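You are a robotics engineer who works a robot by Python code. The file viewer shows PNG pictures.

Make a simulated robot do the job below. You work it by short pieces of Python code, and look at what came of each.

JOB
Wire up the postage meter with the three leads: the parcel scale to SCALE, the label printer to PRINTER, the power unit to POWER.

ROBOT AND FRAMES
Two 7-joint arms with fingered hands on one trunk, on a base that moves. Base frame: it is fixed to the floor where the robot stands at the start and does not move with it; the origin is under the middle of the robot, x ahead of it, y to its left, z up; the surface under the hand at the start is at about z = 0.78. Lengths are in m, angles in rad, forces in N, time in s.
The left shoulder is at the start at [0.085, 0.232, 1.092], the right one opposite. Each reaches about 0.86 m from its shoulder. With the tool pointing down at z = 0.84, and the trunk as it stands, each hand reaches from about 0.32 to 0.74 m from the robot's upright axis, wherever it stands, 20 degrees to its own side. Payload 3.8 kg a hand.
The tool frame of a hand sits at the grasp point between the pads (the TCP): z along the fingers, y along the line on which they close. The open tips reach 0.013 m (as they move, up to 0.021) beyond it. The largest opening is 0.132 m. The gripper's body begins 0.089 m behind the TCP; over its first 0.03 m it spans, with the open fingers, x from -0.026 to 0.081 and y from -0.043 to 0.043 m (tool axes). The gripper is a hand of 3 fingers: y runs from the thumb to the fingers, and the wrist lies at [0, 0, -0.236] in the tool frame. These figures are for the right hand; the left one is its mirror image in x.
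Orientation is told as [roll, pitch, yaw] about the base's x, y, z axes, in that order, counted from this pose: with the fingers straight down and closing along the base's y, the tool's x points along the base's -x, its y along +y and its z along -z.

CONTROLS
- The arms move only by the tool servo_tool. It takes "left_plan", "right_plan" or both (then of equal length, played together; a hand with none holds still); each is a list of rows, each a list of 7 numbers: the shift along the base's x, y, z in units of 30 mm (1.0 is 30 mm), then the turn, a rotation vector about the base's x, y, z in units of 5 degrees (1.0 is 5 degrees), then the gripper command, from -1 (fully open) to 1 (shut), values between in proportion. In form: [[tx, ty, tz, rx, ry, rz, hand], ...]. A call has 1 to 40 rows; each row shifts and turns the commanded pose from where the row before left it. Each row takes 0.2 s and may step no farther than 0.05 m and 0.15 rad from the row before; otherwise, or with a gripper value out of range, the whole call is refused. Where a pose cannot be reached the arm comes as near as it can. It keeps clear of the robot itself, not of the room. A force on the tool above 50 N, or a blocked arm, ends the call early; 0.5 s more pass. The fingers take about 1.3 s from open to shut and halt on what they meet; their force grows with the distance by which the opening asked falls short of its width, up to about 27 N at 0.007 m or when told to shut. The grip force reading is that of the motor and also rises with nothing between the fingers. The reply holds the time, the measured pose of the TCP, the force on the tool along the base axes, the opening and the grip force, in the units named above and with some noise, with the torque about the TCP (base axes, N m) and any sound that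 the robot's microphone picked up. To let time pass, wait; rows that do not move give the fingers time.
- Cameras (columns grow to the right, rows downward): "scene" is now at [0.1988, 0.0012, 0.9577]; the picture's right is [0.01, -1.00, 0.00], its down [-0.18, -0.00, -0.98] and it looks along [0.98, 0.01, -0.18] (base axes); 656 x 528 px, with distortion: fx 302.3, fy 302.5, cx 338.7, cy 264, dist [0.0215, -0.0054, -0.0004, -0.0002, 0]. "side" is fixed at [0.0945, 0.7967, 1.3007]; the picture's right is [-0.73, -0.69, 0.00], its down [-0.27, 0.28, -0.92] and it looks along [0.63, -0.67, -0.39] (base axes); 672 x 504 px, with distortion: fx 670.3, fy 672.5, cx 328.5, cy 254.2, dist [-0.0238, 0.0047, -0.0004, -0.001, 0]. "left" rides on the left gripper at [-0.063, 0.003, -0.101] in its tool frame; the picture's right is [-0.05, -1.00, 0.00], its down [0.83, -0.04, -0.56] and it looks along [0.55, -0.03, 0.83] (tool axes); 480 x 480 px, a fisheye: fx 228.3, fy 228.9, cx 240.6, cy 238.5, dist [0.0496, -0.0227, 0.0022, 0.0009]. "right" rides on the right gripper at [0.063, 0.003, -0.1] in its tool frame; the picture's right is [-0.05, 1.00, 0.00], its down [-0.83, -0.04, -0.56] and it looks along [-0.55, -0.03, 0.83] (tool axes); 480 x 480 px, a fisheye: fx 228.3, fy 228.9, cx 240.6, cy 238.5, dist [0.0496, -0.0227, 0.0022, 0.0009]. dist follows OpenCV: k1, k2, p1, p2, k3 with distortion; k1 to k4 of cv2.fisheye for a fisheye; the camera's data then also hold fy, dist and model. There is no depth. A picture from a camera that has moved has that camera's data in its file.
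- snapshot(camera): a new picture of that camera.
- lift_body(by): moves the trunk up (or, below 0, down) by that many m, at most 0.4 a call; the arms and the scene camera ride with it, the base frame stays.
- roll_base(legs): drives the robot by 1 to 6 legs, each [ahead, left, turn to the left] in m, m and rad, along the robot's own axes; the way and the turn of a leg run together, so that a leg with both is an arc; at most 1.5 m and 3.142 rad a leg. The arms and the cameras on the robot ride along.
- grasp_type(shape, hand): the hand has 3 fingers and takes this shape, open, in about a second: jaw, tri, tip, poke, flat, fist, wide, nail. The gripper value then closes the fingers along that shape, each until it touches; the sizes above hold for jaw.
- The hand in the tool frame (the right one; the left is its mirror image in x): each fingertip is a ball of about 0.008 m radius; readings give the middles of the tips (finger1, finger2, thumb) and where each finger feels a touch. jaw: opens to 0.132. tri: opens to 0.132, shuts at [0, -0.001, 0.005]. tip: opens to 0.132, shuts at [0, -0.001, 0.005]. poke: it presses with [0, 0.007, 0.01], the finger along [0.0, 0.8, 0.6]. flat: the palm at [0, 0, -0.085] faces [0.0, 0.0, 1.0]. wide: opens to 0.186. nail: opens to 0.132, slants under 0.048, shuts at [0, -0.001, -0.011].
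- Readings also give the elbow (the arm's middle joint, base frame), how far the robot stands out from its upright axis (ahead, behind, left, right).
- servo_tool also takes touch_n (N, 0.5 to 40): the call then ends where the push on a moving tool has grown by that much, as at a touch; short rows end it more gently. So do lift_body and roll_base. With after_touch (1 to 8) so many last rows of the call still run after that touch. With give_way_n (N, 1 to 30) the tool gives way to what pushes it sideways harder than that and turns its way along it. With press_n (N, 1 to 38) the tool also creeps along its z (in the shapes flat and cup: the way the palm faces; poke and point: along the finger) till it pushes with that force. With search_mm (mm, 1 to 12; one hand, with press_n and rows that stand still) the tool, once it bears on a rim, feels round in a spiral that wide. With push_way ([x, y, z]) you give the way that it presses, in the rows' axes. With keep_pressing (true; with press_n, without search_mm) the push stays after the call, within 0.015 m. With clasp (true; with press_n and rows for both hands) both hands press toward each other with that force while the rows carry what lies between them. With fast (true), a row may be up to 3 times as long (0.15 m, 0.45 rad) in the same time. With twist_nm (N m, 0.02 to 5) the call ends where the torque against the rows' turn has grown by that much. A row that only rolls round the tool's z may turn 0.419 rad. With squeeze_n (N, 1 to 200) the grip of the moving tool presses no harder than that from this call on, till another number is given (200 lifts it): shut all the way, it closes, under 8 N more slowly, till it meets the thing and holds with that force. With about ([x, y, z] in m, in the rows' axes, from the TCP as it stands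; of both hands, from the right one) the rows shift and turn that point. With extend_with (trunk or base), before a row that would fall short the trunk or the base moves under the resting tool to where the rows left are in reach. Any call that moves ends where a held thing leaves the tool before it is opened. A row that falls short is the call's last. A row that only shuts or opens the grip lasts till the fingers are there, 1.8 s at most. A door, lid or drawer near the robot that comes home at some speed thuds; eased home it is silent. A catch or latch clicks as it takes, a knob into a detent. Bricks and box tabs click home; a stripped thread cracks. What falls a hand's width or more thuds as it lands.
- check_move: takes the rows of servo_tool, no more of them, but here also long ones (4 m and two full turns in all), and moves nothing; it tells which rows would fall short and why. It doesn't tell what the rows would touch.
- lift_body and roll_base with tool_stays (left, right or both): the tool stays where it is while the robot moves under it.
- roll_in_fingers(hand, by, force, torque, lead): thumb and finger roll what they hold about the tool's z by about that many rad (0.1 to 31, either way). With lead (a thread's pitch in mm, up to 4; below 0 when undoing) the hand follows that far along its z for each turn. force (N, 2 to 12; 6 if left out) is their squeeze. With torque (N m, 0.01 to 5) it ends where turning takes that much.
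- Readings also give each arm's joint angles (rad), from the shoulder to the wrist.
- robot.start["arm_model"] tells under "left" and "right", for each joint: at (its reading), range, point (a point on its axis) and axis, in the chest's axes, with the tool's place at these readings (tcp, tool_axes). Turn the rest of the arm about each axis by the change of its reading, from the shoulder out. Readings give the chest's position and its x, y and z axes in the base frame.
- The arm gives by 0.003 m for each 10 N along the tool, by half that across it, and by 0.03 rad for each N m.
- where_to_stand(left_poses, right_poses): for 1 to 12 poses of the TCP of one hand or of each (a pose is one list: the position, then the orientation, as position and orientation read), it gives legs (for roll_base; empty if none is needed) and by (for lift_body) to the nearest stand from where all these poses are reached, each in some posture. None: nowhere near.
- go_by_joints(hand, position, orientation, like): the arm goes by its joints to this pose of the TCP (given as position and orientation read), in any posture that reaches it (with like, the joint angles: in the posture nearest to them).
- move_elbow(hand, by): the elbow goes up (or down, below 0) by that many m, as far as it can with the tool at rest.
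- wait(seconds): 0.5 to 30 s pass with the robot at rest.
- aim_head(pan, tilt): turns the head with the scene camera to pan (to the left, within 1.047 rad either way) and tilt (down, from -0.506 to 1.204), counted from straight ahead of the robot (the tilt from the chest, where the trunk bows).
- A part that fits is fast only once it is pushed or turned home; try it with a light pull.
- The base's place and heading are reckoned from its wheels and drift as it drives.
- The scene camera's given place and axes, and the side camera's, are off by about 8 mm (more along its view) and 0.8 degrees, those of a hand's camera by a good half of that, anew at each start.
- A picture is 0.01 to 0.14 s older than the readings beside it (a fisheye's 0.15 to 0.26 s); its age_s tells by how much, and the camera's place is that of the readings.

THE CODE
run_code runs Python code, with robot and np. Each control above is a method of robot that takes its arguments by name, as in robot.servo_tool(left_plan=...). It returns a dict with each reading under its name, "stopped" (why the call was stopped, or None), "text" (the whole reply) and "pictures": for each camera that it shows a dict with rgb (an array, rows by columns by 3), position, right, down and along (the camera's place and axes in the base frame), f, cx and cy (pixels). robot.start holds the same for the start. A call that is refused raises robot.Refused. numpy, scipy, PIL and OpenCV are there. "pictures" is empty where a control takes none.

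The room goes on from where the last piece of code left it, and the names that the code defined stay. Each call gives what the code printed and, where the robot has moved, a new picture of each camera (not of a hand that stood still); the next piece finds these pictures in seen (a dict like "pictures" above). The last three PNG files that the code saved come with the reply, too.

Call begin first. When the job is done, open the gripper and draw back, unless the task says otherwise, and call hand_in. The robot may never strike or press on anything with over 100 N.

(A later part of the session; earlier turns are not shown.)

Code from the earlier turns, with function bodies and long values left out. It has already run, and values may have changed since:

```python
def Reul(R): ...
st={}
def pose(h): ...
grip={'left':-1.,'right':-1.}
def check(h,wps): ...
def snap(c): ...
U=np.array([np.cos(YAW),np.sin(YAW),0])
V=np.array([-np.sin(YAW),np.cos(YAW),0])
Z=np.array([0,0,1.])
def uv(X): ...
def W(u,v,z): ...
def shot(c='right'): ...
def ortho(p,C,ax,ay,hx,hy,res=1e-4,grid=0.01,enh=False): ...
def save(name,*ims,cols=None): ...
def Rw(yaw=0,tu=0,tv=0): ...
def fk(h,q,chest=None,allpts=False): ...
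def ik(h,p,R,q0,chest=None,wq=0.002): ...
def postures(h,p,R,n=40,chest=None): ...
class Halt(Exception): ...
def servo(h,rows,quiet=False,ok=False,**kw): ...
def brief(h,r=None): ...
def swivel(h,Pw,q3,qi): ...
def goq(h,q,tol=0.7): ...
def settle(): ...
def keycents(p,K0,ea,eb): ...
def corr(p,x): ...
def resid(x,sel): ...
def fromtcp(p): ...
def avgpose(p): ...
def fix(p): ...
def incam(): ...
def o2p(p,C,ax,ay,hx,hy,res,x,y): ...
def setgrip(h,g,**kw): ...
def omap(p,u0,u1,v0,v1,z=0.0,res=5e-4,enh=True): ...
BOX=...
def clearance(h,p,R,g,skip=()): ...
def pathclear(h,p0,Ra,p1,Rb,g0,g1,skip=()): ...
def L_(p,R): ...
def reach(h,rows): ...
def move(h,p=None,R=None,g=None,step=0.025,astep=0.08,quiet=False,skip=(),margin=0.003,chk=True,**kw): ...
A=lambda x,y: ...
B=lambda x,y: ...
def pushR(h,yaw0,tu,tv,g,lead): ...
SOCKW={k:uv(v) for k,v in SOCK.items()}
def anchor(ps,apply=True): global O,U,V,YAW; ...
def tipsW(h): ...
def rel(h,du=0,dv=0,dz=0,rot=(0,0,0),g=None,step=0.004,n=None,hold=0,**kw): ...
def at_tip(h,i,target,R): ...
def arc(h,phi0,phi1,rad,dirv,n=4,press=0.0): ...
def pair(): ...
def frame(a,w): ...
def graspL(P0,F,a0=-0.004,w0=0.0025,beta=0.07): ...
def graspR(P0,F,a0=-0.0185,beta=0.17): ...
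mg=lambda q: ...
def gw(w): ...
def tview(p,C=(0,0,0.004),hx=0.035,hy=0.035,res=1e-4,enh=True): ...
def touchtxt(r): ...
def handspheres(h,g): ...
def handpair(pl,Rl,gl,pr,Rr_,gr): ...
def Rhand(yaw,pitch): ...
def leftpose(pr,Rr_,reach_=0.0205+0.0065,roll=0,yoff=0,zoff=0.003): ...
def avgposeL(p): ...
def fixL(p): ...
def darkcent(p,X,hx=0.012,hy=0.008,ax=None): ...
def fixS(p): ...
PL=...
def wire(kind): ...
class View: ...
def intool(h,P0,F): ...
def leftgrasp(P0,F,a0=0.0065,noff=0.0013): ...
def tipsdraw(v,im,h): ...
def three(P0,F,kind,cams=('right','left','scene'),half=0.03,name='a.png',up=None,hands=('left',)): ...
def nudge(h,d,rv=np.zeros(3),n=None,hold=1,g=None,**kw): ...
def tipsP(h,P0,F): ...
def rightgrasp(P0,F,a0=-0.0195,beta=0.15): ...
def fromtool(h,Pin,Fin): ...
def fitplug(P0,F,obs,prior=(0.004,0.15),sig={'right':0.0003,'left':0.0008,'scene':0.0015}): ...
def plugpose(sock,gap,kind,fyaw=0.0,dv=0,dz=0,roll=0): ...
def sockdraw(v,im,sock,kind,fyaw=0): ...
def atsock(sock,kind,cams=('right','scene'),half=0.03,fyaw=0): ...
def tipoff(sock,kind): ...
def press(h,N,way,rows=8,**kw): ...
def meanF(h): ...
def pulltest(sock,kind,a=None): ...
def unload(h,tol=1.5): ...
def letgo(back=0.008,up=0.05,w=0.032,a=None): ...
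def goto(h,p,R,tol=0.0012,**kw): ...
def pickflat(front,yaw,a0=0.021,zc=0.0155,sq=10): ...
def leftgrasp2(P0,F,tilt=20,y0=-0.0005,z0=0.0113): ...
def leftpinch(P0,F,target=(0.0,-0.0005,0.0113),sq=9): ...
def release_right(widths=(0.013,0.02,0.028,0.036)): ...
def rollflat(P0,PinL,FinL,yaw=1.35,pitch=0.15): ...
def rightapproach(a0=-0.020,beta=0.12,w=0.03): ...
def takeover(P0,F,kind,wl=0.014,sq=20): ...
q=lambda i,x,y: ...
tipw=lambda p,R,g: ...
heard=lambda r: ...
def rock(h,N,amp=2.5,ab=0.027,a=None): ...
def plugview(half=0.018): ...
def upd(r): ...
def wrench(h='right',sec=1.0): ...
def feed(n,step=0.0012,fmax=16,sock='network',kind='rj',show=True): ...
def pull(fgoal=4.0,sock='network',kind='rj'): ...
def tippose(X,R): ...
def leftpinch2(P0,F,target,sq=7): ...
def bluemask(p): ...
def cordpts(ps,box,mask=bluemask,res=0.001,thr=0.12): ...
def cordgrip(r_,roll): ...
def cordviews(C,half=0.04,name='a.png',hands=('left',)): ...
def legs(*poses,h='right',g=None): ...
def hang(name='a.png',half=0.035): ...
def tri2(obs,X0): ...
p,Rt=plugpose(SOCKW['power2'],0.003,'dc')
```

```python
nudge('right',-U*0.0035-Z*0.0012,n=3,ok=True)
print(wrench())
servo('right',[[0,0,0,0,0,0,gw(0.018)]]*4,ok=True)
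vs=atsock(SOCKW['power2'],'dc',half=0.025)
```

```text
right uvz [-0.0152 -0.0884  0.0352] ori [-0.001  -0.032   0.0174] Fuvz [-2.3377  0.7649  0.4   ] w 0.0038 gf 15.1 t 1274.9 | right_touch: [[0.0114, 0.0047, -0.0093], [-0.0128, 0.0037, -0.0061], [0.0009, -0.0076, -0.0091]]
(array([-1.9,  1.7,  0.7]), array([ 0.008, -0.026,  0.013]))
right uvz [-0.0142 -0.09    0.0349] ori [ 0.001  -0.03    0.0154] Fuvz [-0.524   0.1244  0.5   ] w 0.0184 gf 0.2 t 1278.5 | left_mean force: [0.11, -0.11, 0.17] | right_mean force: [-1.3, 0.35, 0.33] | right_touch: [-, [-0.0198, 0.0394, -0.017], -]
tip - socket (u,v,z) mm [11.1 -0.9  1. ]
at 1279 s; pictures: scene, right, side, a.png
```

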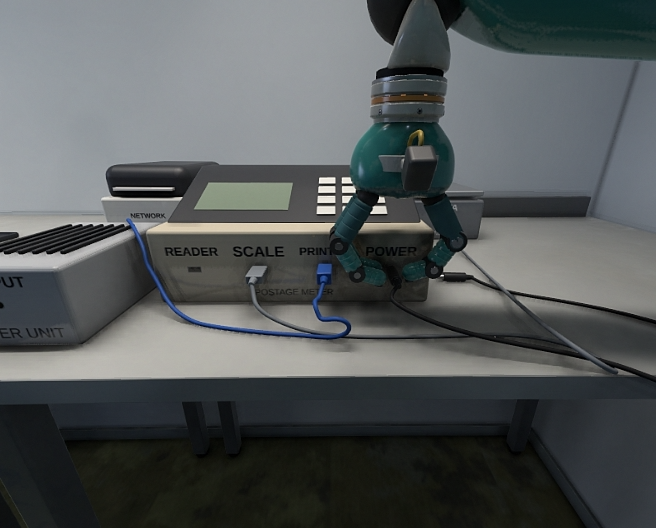

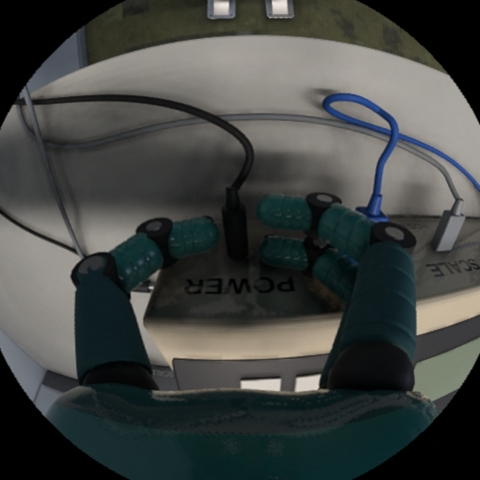

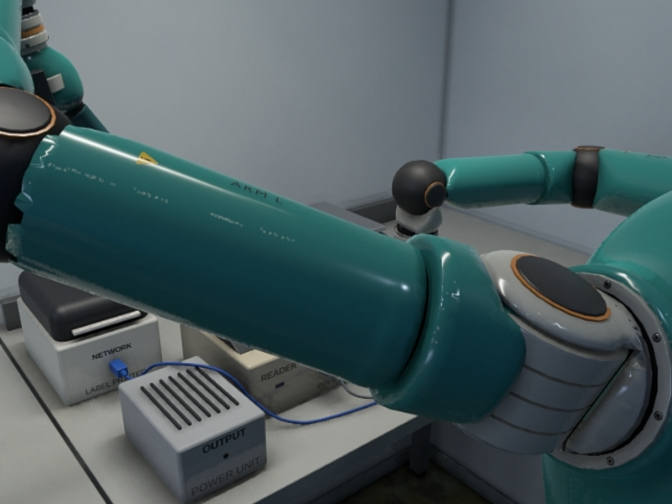

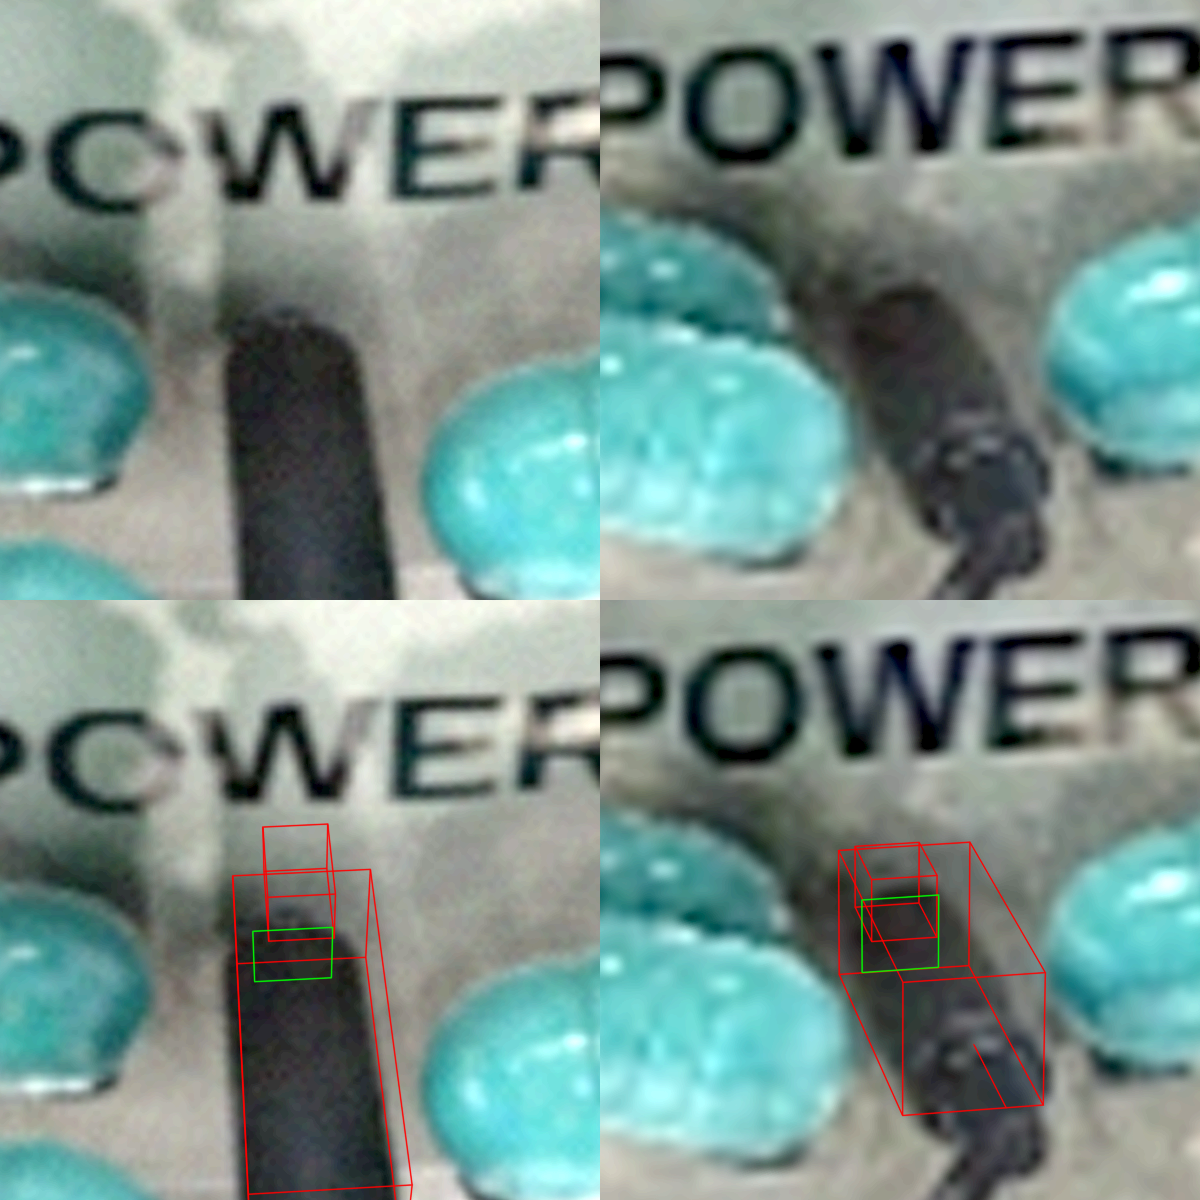

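```python
nudge('right',-U*0.004,n=2,ok=True,quiet=True)
goto('right',W(-0.0225,-0.0892,0.0305),Rw(0.015),step=0.002,skip=('table','meter'),touch_n=3,ok=True,tol=0.0005)
pe=shot()
save('a.png',tview(pe,(0,0,-0.0115),0.025,0.035),View(fixS(snap('scene')),W(-0.02,-0.09,0.042),half=0.025,size=700).im)
```

```text
right uvz [-0.0229 -0.0891  0.0299] ori [0.002  0.002  0.0154] Fuvz [-0.4397  0.238  -1.    ] w 0.018 gf 0.1 t 1282.0 | left_mean force: [0.16, -0.18, -0.18] | right_mean force: [0.03, -0.15, 0.14]
at 1282 s; pictures: scene, right, side, a.png
```

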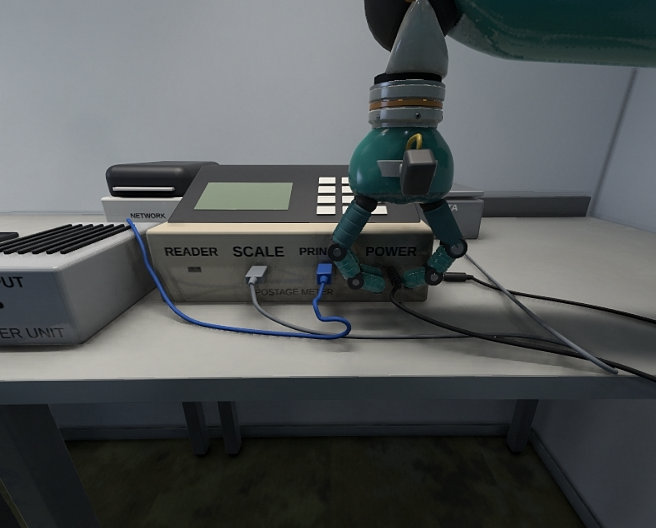

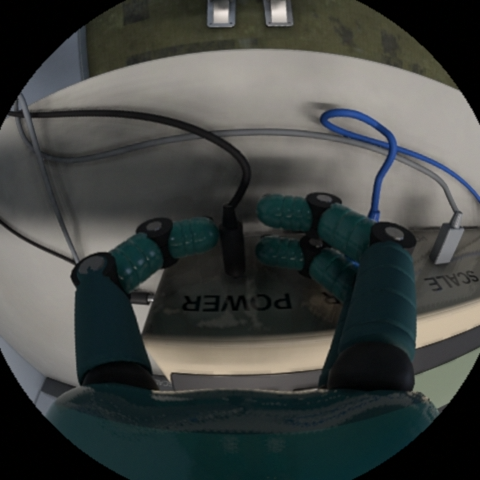

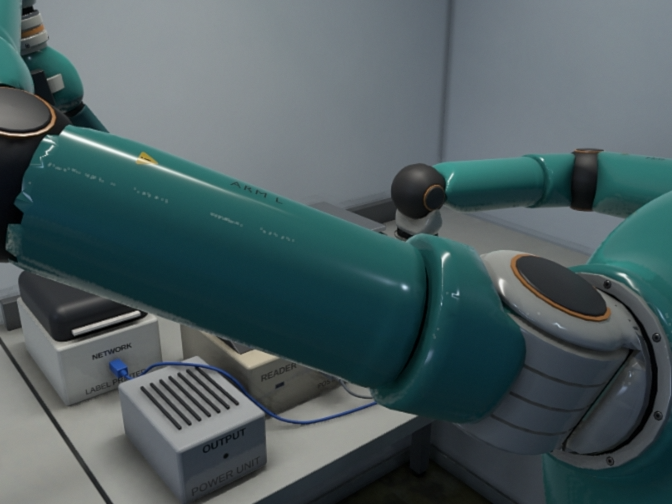

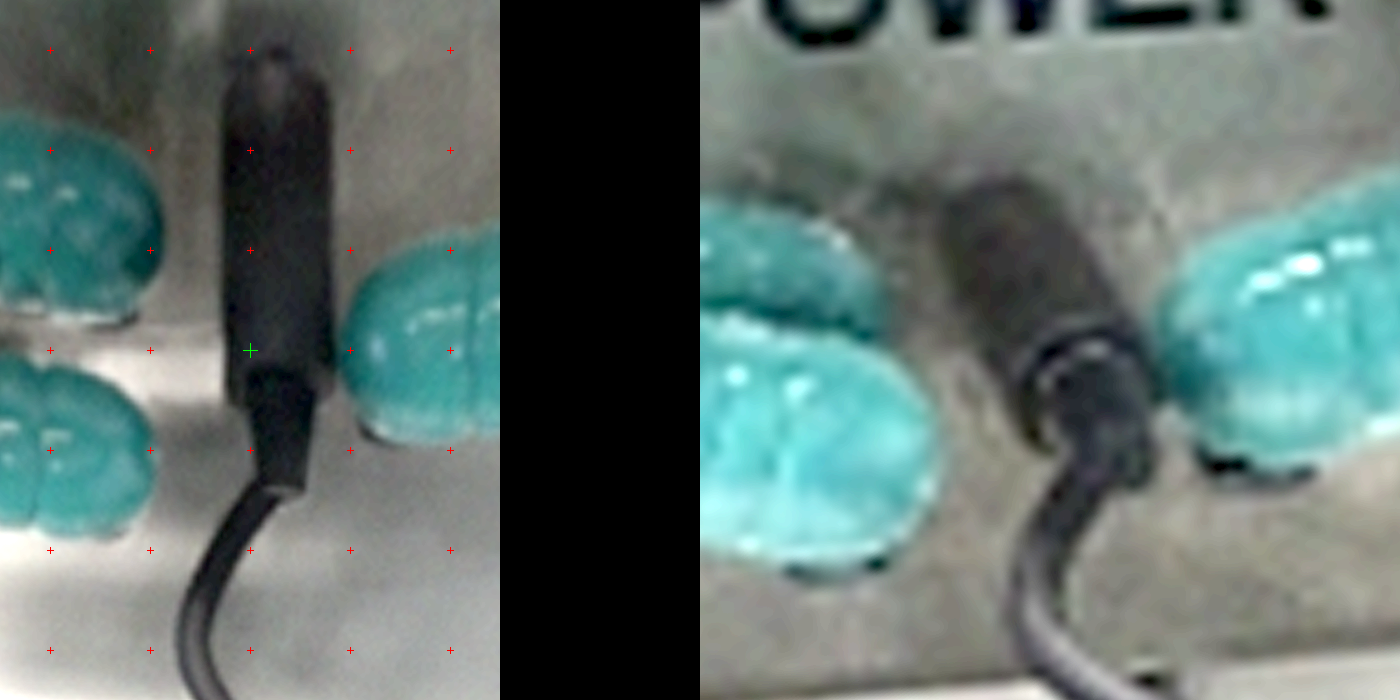

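```python
nudge('right',-V*0.0016-Z*0.0007,n=2,hold=2,ok=True)
r=servo('right',[[0,0,0,0,0,0,1.0]]*6,squeeze_n=8,ok=True)
r=servo('right',[[0,0,0,0,0,0,1.0]]*4,squeeze_n=15,ok=True);print(st['right_fingertips'])
PinR,FinR=intool('right',W(0.0027,-0.0912,0.0412),frame(U,V));print(PinR)
SOCKW['power2']=np.array([0.0056,-0.0912,0.0412])
print(wrench());save('a.png',tview(shot(),(0,0,-0.0115),0.025,0.035),View(fixS(snap('scene')),W(-0.02,-0.09,0.042),half=0.025,size=700).im)
```

```text
right uvz [-0.0218 -0.0905  0.0286] ori [0.002  0.002  0.0154] Fuvz [0.476  0.8795 0.    ] w 0.018 gf 0.1 t 1282.9 | left_mean force: [-0.12, -0.07, 0.22] | right_mean force: [0.15, -0.03, -0.03]
right uvz [-0.0219 -0.0907  0.0285] ori [0.002  0.002  0.0154] Fuvz [-0.095  -0.7218  0.2   ] w 0.0059 gf 8.0 t 1284.7 | left_mean force: [0.16, 0.19, 0.13] | right_mean force: [-0.21, 0.02, 0.0] | right_touch: [[0.0093, 0.0006, -0.0112], [-0.0128, 0.005, -0.0121], [-0.0006, -0.0085, -0.0116]]
right uvz [-0.022  -0.0908  0.0284] ori [0.002  0.002  0.0154] Fuvz [-1.0988 -0.7698 -0.2   ] w 0.0048 gf 15.0 t 1285.8 | left_mean force: [-0.04, 0.03, 0.41] | right_mean force: [-0.64, -0.59, 0.19] | right_touch: [[0.0105, 0.0008, -0.0113], [-0.0115, 0.0044, -0.0118], [0.0003, -0.0077, -0.0115]]
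[[0.0121, 0.0068, -0.0109], [-0.0122, 0.0114, -0.011], [-0.0001, -0.0148, -0.0122]]
[-0.0246 -0.0008 -0.0129]
(array([-0.7, -1.5,  0.4]), array([-0.011,  0.015,  0.015]))
at 1287 s; pictures: scene, right, side, a.png
```

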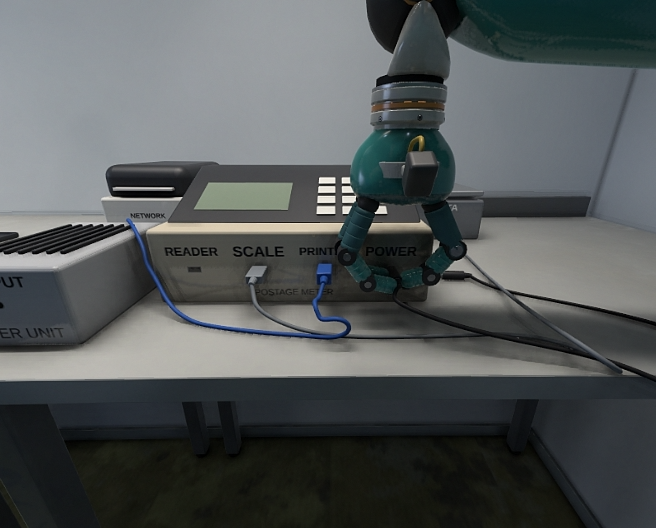

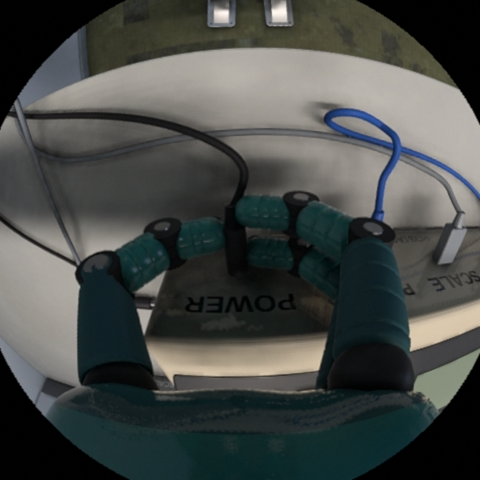

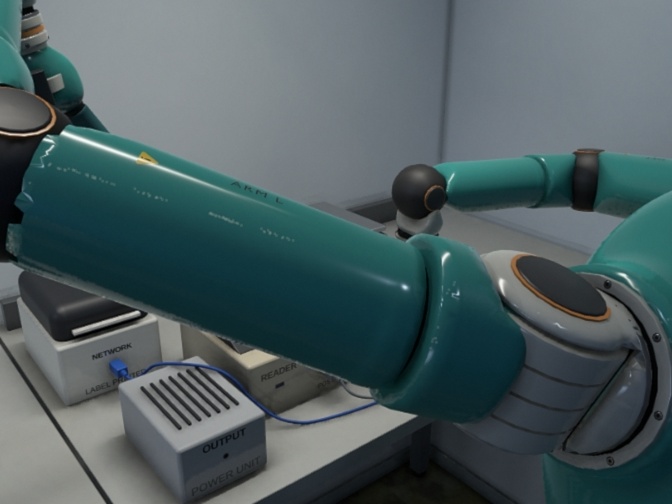

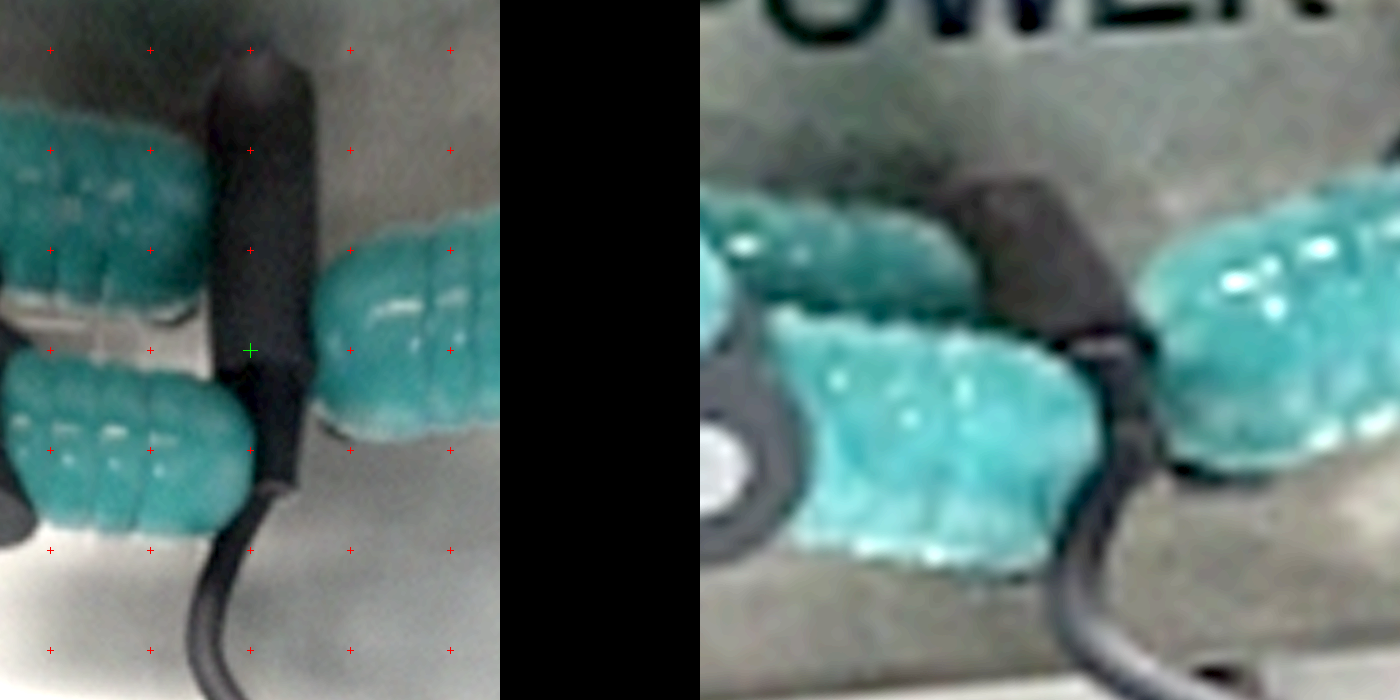

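```python
PinR[2]=-0.0115
nudge('right',U*0.0025,n=2,ok=True)
feed(7,step=0.0013,fmax=14,sock='power2',kind='dc')
nudge('right',[0,0,0],hold=1,ok=True)
```

```text
right uvz [-0.0215 -0.0908  0.0284] ori [0.002  0.004  0.0154] Fuvz [-4.2974 -0.3349 -0.1   ] w 0.0046 gf 15.0 t 1288.2 | right_touch: [[0.0105, 0.0011, -0.0107], [-0.0111, 0.0047, -0.0118], [0.0002, -0.0067, -0.0116]]
0 step [1.3 0.  0. ] F [-6.6 -1.2  0.3] M [ 0.009 -0.004  0.007] [ 5.7  0.1 -1.7]
1 step [1.3 0.  0. ] F [-8.4 -1.2  0.1] M [ 0.013 -0.019 -0.013] [ 7.4  0.7 -2.2]
>>> HEARD snap 1294.2
2 step [1.3 0.  0. ] F [-8.2 -0.8  0.2] M [ 0.017  0.017 -0.004] [ 9.1  0.4 -0.5]
right uvz [-0.018  -0.0904  0.0293] ori [0.002  0.004  0.0154] Fuvz [-7.8985 -1.2741  0.3   ] w 0.0045 gf 15.3 t 1296.2 | left_mean force: [-0.27, 0.09, -0.23] | right_mean force: [-8.32, 0.1, 0.01] | right_touch: [[0.0101, 0.0007, -0.0108], [-0.0116, 0.0054, -0.0132], [0.0005, -0.0079, -0.0116]]
at 1296 s; pictures: scene, side, a.png
```

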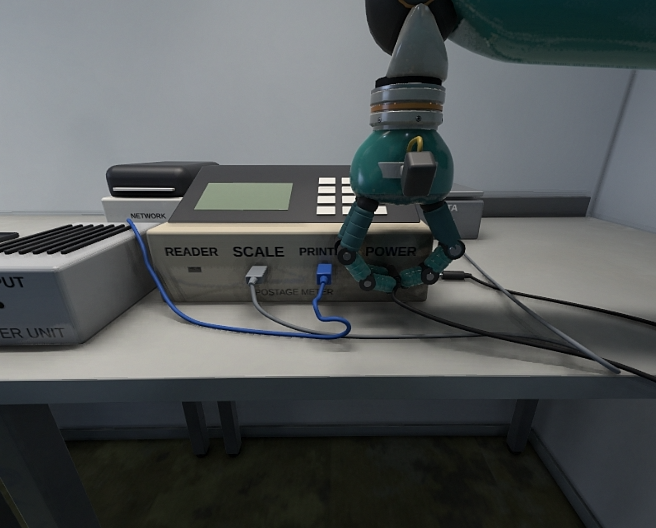

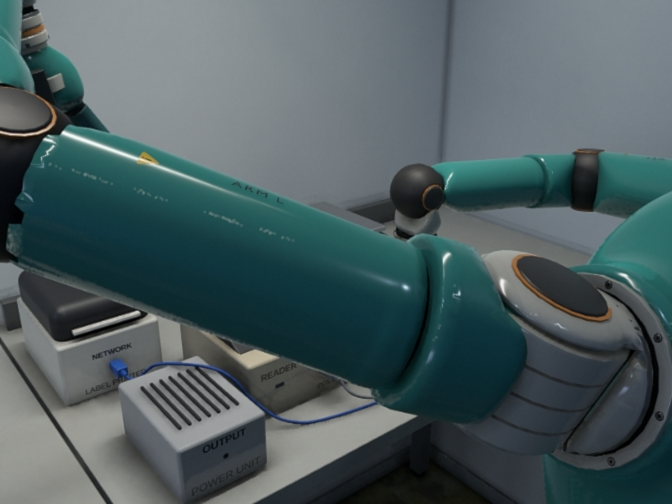

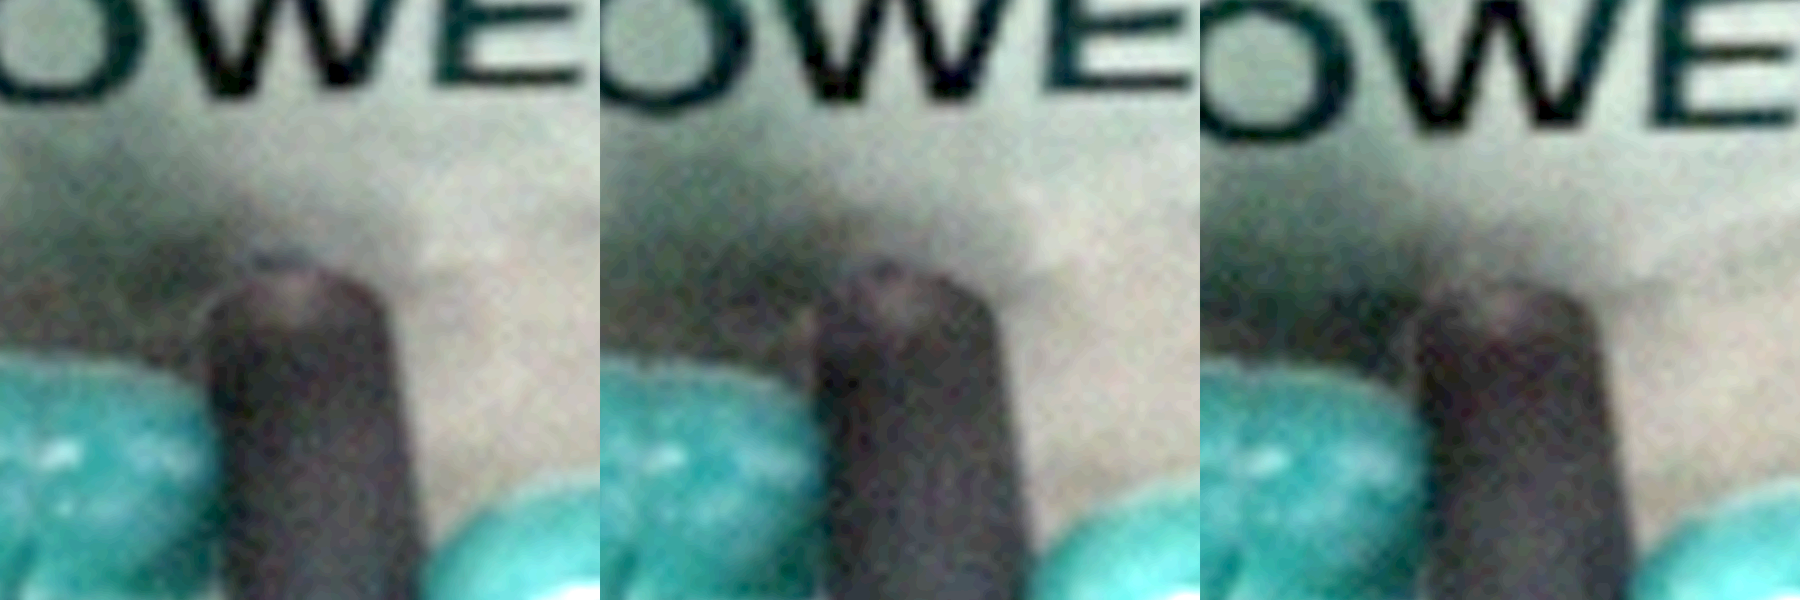

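```python
feed(2,fmax=10.5,sock='power2',kind='dc',show=False)
pull(2.5,sock='power2',kind='dc')
nudge('right',U*0.003,n=2,ok=True)
feed(3,fmax=8.5,sock='power2',kind='dc',show=False)
unload('right')
servo('right',[[0,0,0,0,0,0,gw(0.022)]]*4,ok=True)
nudge('right',-U*0.003+Z*0.002,quiet=True,hold=0,ok=True)
nudge('right',-U*0.004+Z*0.05,n=8,ok=True)
```

```text
0 step [1.2 0.  0. ] F [-9.4 -1.3 -0.2] M [ 0.011 -0.002 -0.011] [ 9.3  0.2 -1.4]
1 step [1.2 0.  0. ] F [-10.7  -1.3   0.2] M [ 0.001  0.027 -0.017] [ 9.6  0.4 -0.9]
pull [-0.6  0.4 -0.1] [ 0.023  0.016 -0.026] [ 7.7  0.8 -0.1]
pull [ 1.8 -1.6  0.3] [-0.01   0.023  0.019] [ 7.5  1.1 -0. ]
pull [ 2.  -2.1 -0.2] [-0.002 -0.     0.045] [ 7.5  1.2 -0. ]
pull [5.  0.1 0.1] [ 0.014  0.014 -0.035] [ 7.6  0.9 -1.3]
right uvz [-0.0191 -0.0898  0.0283] ori [0.001  0.003  0.0144] Fuvz [-1.9342 -0.5905 -0.3   ] w 0.0045 gf 14.8 t 1314.4 | right_touch: [[0.0104, 0.0008, -0.0113], [-0.0115, 0.0058, -0.0116], [0.0002, -0.0074, -0.0116]]
0 step [1.2 0.  0. ] F [-5.4 -0.2 -0.2] M [ 0.006 -0.002 -0.033] [ 8.3  0.6 -1.2]
1 step [1.2 0.4 0. ] F [-7.6 -2.  -0.1] M [ 0.008 -0.011 -0.009] [ 8.6  1.  -1.4]
2 step [1.2 0.  0. ] F [-7.8 -2.   0.6] M [-0.004  0.032 -0.009] [ 8.6  1.  -1.4]
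unloaded [-1.4  1.4 -0.4]
right uvz [-0.0173 -0.0908  0.0299] ori [0.002  0.002  0.0134] Fuvz [0.5054 0.6816 1.1   ] w 0.0227 gf 0.1 t 1326.9 | left_mean force: [0.01, 0.07, 0.14] | right_mean force: [-0.37, 0.48, -0.14]
right uvz [-0.0257 -0.0909  0.0813] ori [0.002  0.002  0.0134] Fuvz [0.2674 0.2419 0.2   ] w 0.0227 gf 0.1 t 1329.5
at 1330 s; pictures: scene, right, side
```

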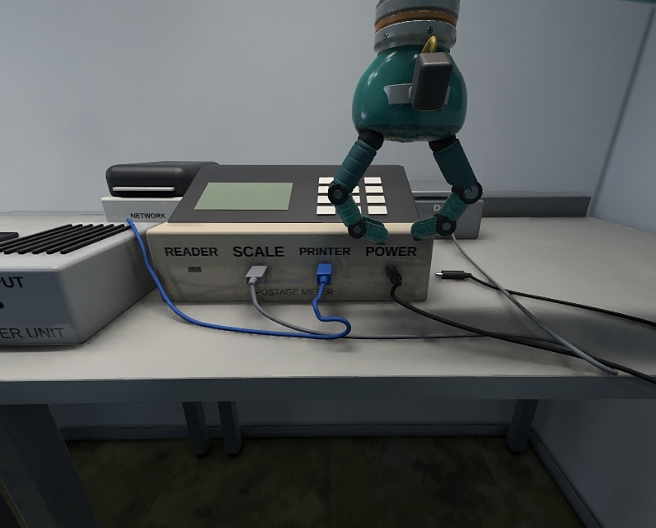

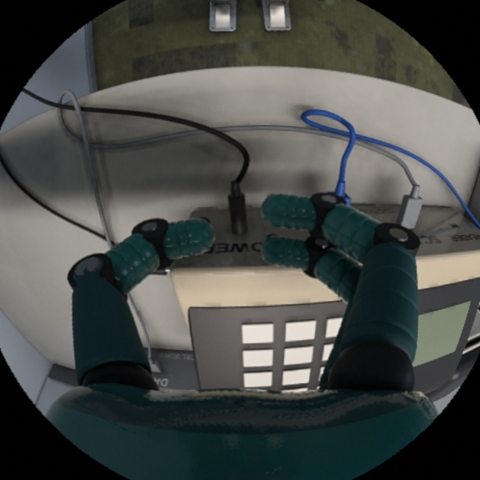

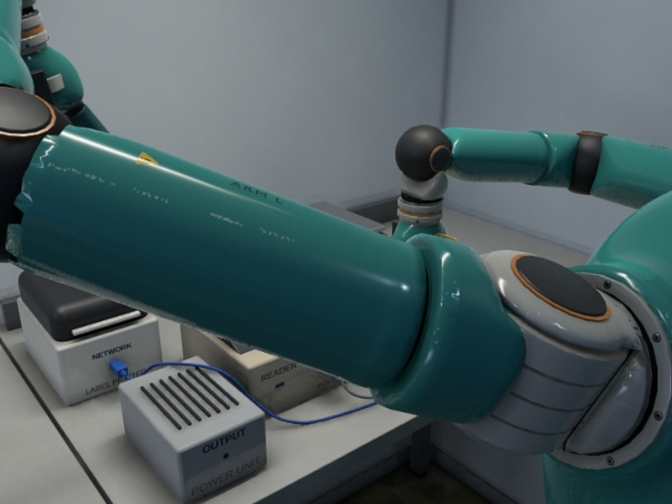

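```python
BOX['blackplug']=[-0.036,0.005,-0.097,-0.085,0.047]
rel('right',dz=0.07,step=0.015,quiet=True)
goto('right',W(0.0,-0.24,0.2),Rw(0),step=0.02);p3=fix(shot())
goto('right',W(0.03,-0.22,0.12),Rw(np.pi/2),step=0.02);p4=fix(shot())
save('a.png',omap(p3,-0.22,0.2,-0.55,0.0,z=0.006))
save('b.png',omap(p4,-0.15,0.13,-0.35,-0.1,z=0.0065,res=3e-4))
```

```text
right uvz [ 0.0006 -0.2406  0.2008] ori [-0.005   0.      0.0074] Fuvz [ 1.1762 -0.4319 -0.1   ] w 0.0227 gf 0.1 t 1334.2 | left_mean force: [0.54, 0.25, -0.03] | right_mean force: [0.12, 0.12, 0.18]
right uvz [ 0.0303 -0.2199  0.1206] ori [0.005  0.005  1.5684] Fuvz [ 0.8354 -0.1792  0.1   ] w 0.0227 gf 0.0 t 1339.8 | left_mean force: [-0.19, -0.51, 0.19] | right_mean force: [0.21, 0.04, 0.19]
at 1340 s; pictures: scene, right, side, a.png, b.png
```

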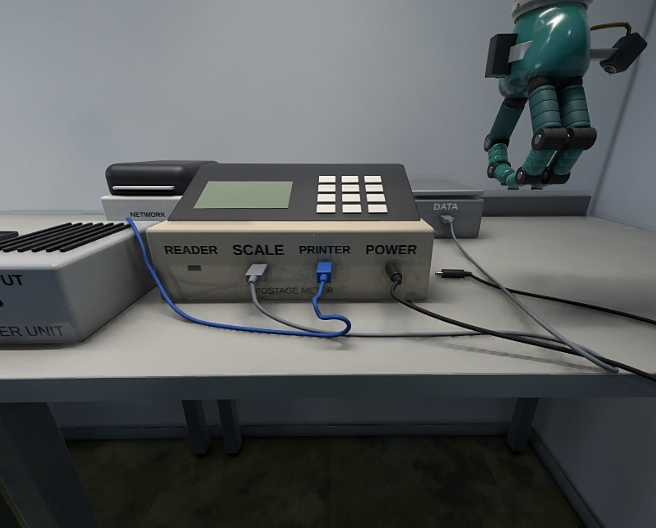

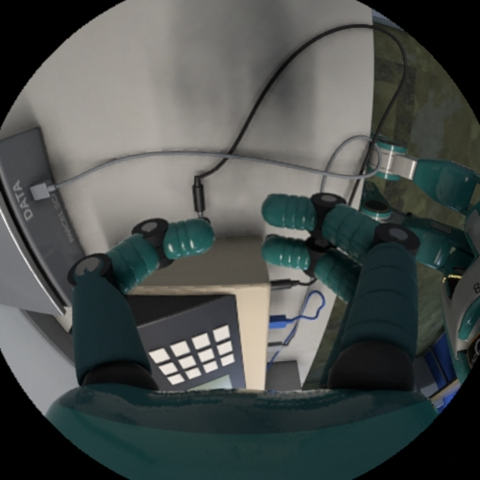

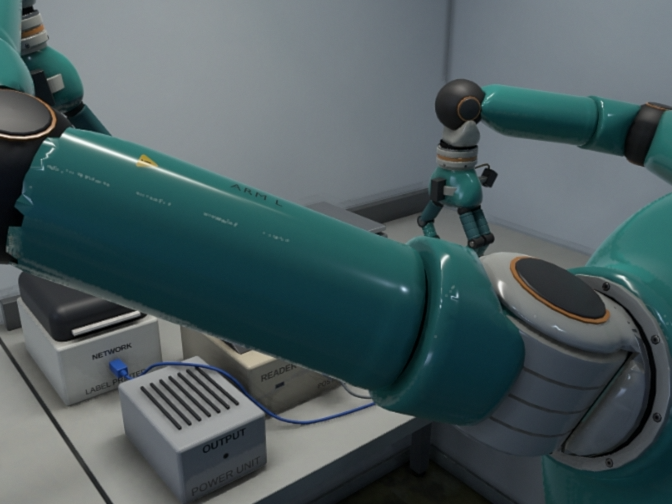

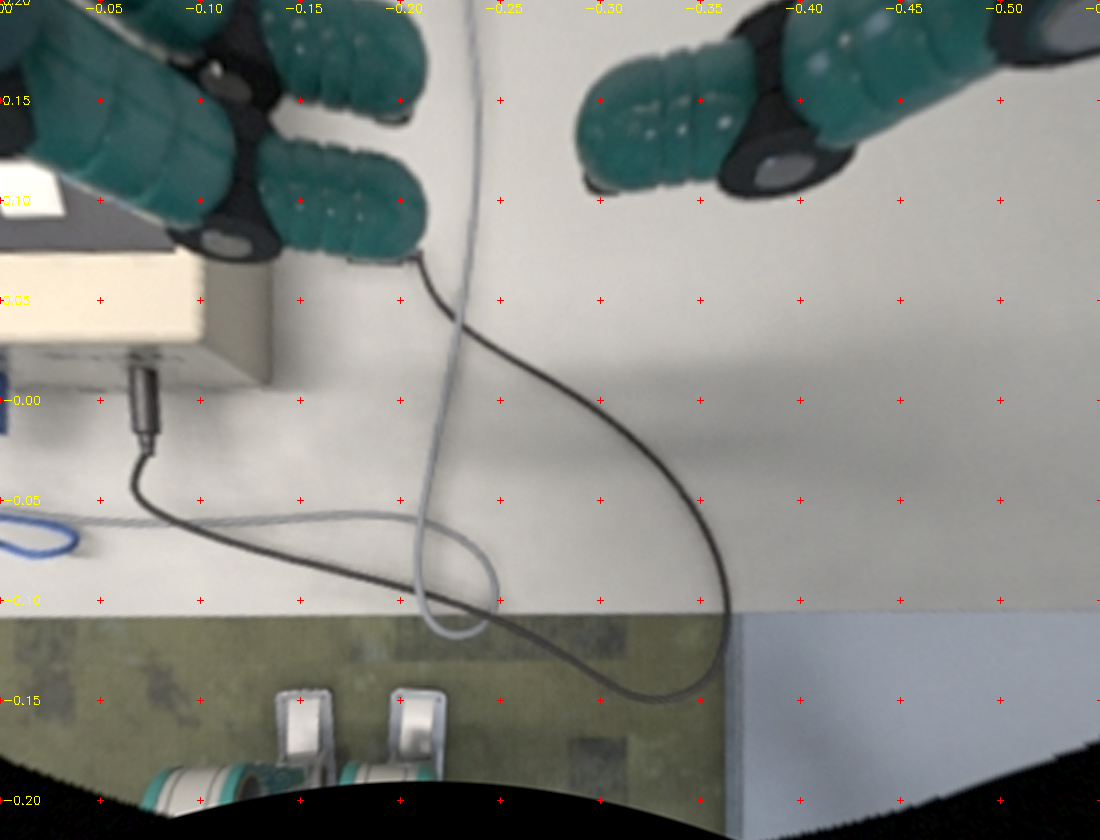

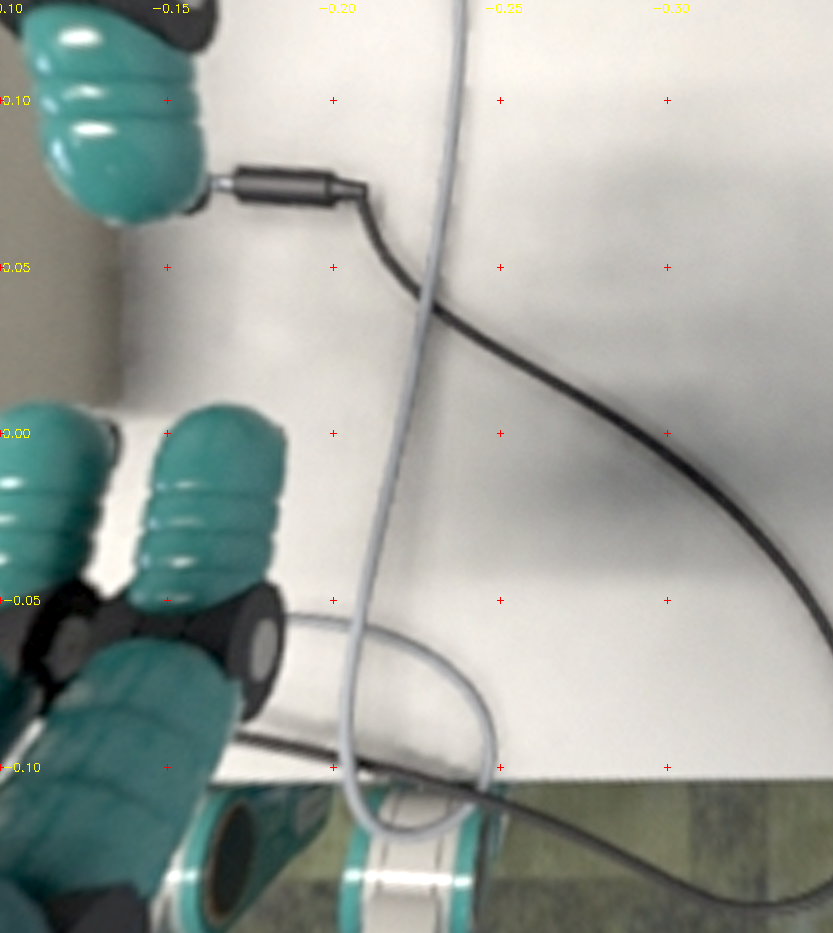

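```python
r=upd(robot.grasp_type(shape='jaw',hand='right'));grip['right']=-1
setgrip('right',gw(0.02))
R=Rhand(np.pi/2-0.04,0.11);print(R[:,2]@V)
for z in (0.03,0.016): print(clearance('right',W(0.074,-0.188,z),R,gw(0.02),('table',)))
goto('right',W(0.074,-0.188,0.034),R,step=0.012,skip=('table',),tol=0.0006)
pa=shot();print(tipsW('right'))
save('a.png',omap(fix(pa),0.02,0.13,-0.25,-0.13,z=0.0065,res=2e-4))
```

```text
0.109690489905566
(np.float64(0.02574503202553126), 'meter', array([-0.038, -0.008, -0.112]))
(np.float64(0.0186756004061887), 'meter', array([-0.038, -0.008, -0.112]))
right uvz [ 0.0733 -0.1875  0.0346] ori [ 0.002  -0.115   1.5314] Fuvz [-0.9196  0.0656 -0.1   ] w 0.0194 gf 0.0 t 1346.9 | left_mean force: [-0.22, 0.27, -0.22] | right_mean force: [0.45, 0.01, -0.22]
[[ 0.0558 -0.1977  0.0288]
 [ 0.0552 -0.174   0.0307]
 [ 0.0921 -0.1876  0.0311]]
at 1347 s; pictures: scene, right, side, a.png
```

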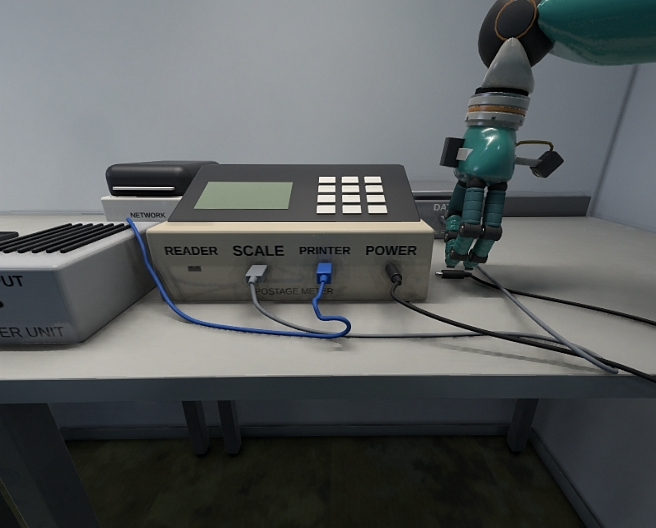

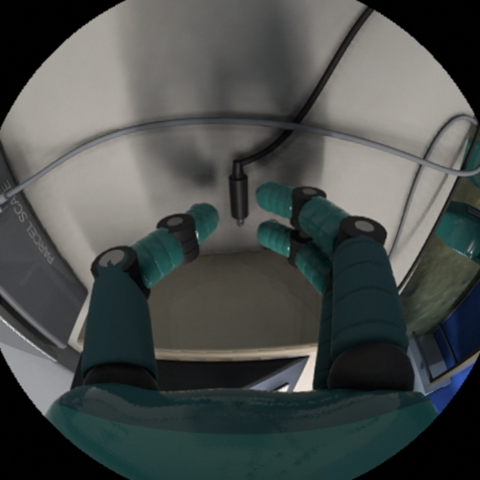

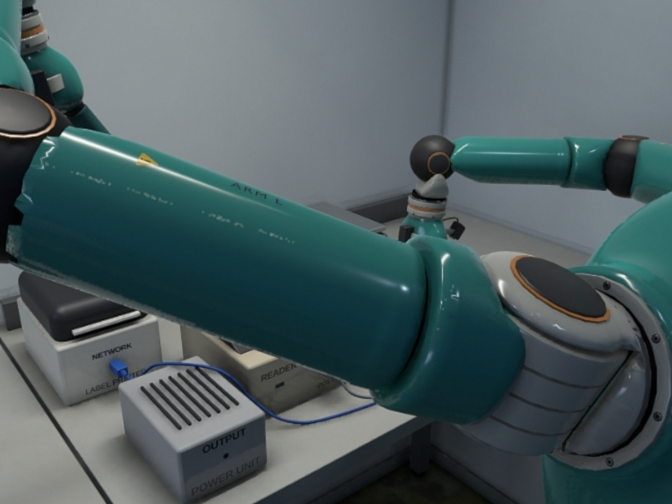

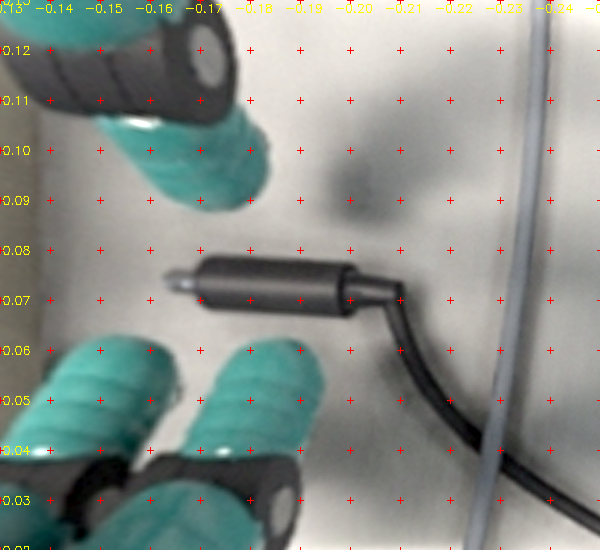

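```python
R=Rhand(np.pi/2-0.04,0.04)
goto('right',W(0.0735,-0.1875,0.022),R,step=0.004,skip=('table',),tol=0.0006)
r=nudge('right',-Z*0.009,n=7,touch_n=2,ok=True,hold=0)
nudge('right',Z*0.0012,ok=True,quiet=True)
r=servo('right',[[0,0,0,0,0,0,1.0]]*8,squeeze_n=3,ok=True)
zz=uv(pose('right')[0])[2]
r=move('right',W(0.03,-0.185,zz+0.0005),Rhand(np.pi/2-0.1,0.02),step=0.006,skip=('table',),ok=True)
if not r['stopped']: r=move('right',W(-0.012,-0.178,zz+0.0005),Rhand(np.pi/2-0.15,0.0),step=0.006,skip=('table',),ok=True)
save('a.png',omap(fix(shot()),-0.13,0.08,-0.3,-0.1,z=0.0065,res=3e-4))
```

```text
right uvz [ 0.0742 -0.1874  0.0228] ori [-0.004  -0.041   1.5304] Fuvz [-0.8099  0.6885 -0.2   ] w 0.0194 gf 0.0 t 1349.2 | left_mean force: [-0.33, -0.23, 0.44] | right_mean force: [-0.21, 0.26, 0.15]
right uvz [ 0.0717 -0.1887  0.0149] ori [-0.001  -0.042   1.5324] Fuvz [ 1.2056 -0.6297 -0.3   ] w 0.0194 gf 0.1 t 1351.1 STOPPED: stopped in row 7 (right hand): the force on the tool changed by as much as was asked; the commanded pose now lies on the row's line, as far along as the tool got | stopped in row 7 (right hand): the force on the tool changed by as much as was asked; the commanded pose now lies on the row's line, as far along as the tool got
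right uvz [ 0.0731 -0.188   0.0176] ori [-0.001  -0.044   1.5324] Fuvz [ 0.3408 -0.2527  0.6   ] w 0.0064 gf 3.2 t 1353.9 | left_mean force: [0.03, -0.23, 0.11] | right_mean force: [0.02, -0.09, 0.61] | right_touch: [[0.0111, 0.0061, 0.0086], [-0.0118, 0.0055, 0.0083], [-0.0005, -0.0039, 0.0081]]
right uvz [ 0.0299 -0.1852  0.0175] ori [-0.002  -0.016   1.4704] Fuvz [0.7326 0.5132 0.6   ] w 0.006 gf 3.5 t 1355.9 | right_touch: [[0.0114, 0.006, 0.0093], [-0.011, 0.0053, 0.0088], [0.0005, -0.0047, 0.0085]]
right uvz [-0.0117 -0.178   0.0174] ori [-0.003  -0.005   1.4194] Fuvz [0.2527 0.3408 1.    ] w 0.0059 gf 2.6 t 1357.9 | right_touch: [[0.0107, 0.0048, 0.0089], [-0.0102, 0.0045, 0.0095], [-0.0002, -0.004, 0.0091]]
at 1358 s; pictures: scene, right, side, a.png
```

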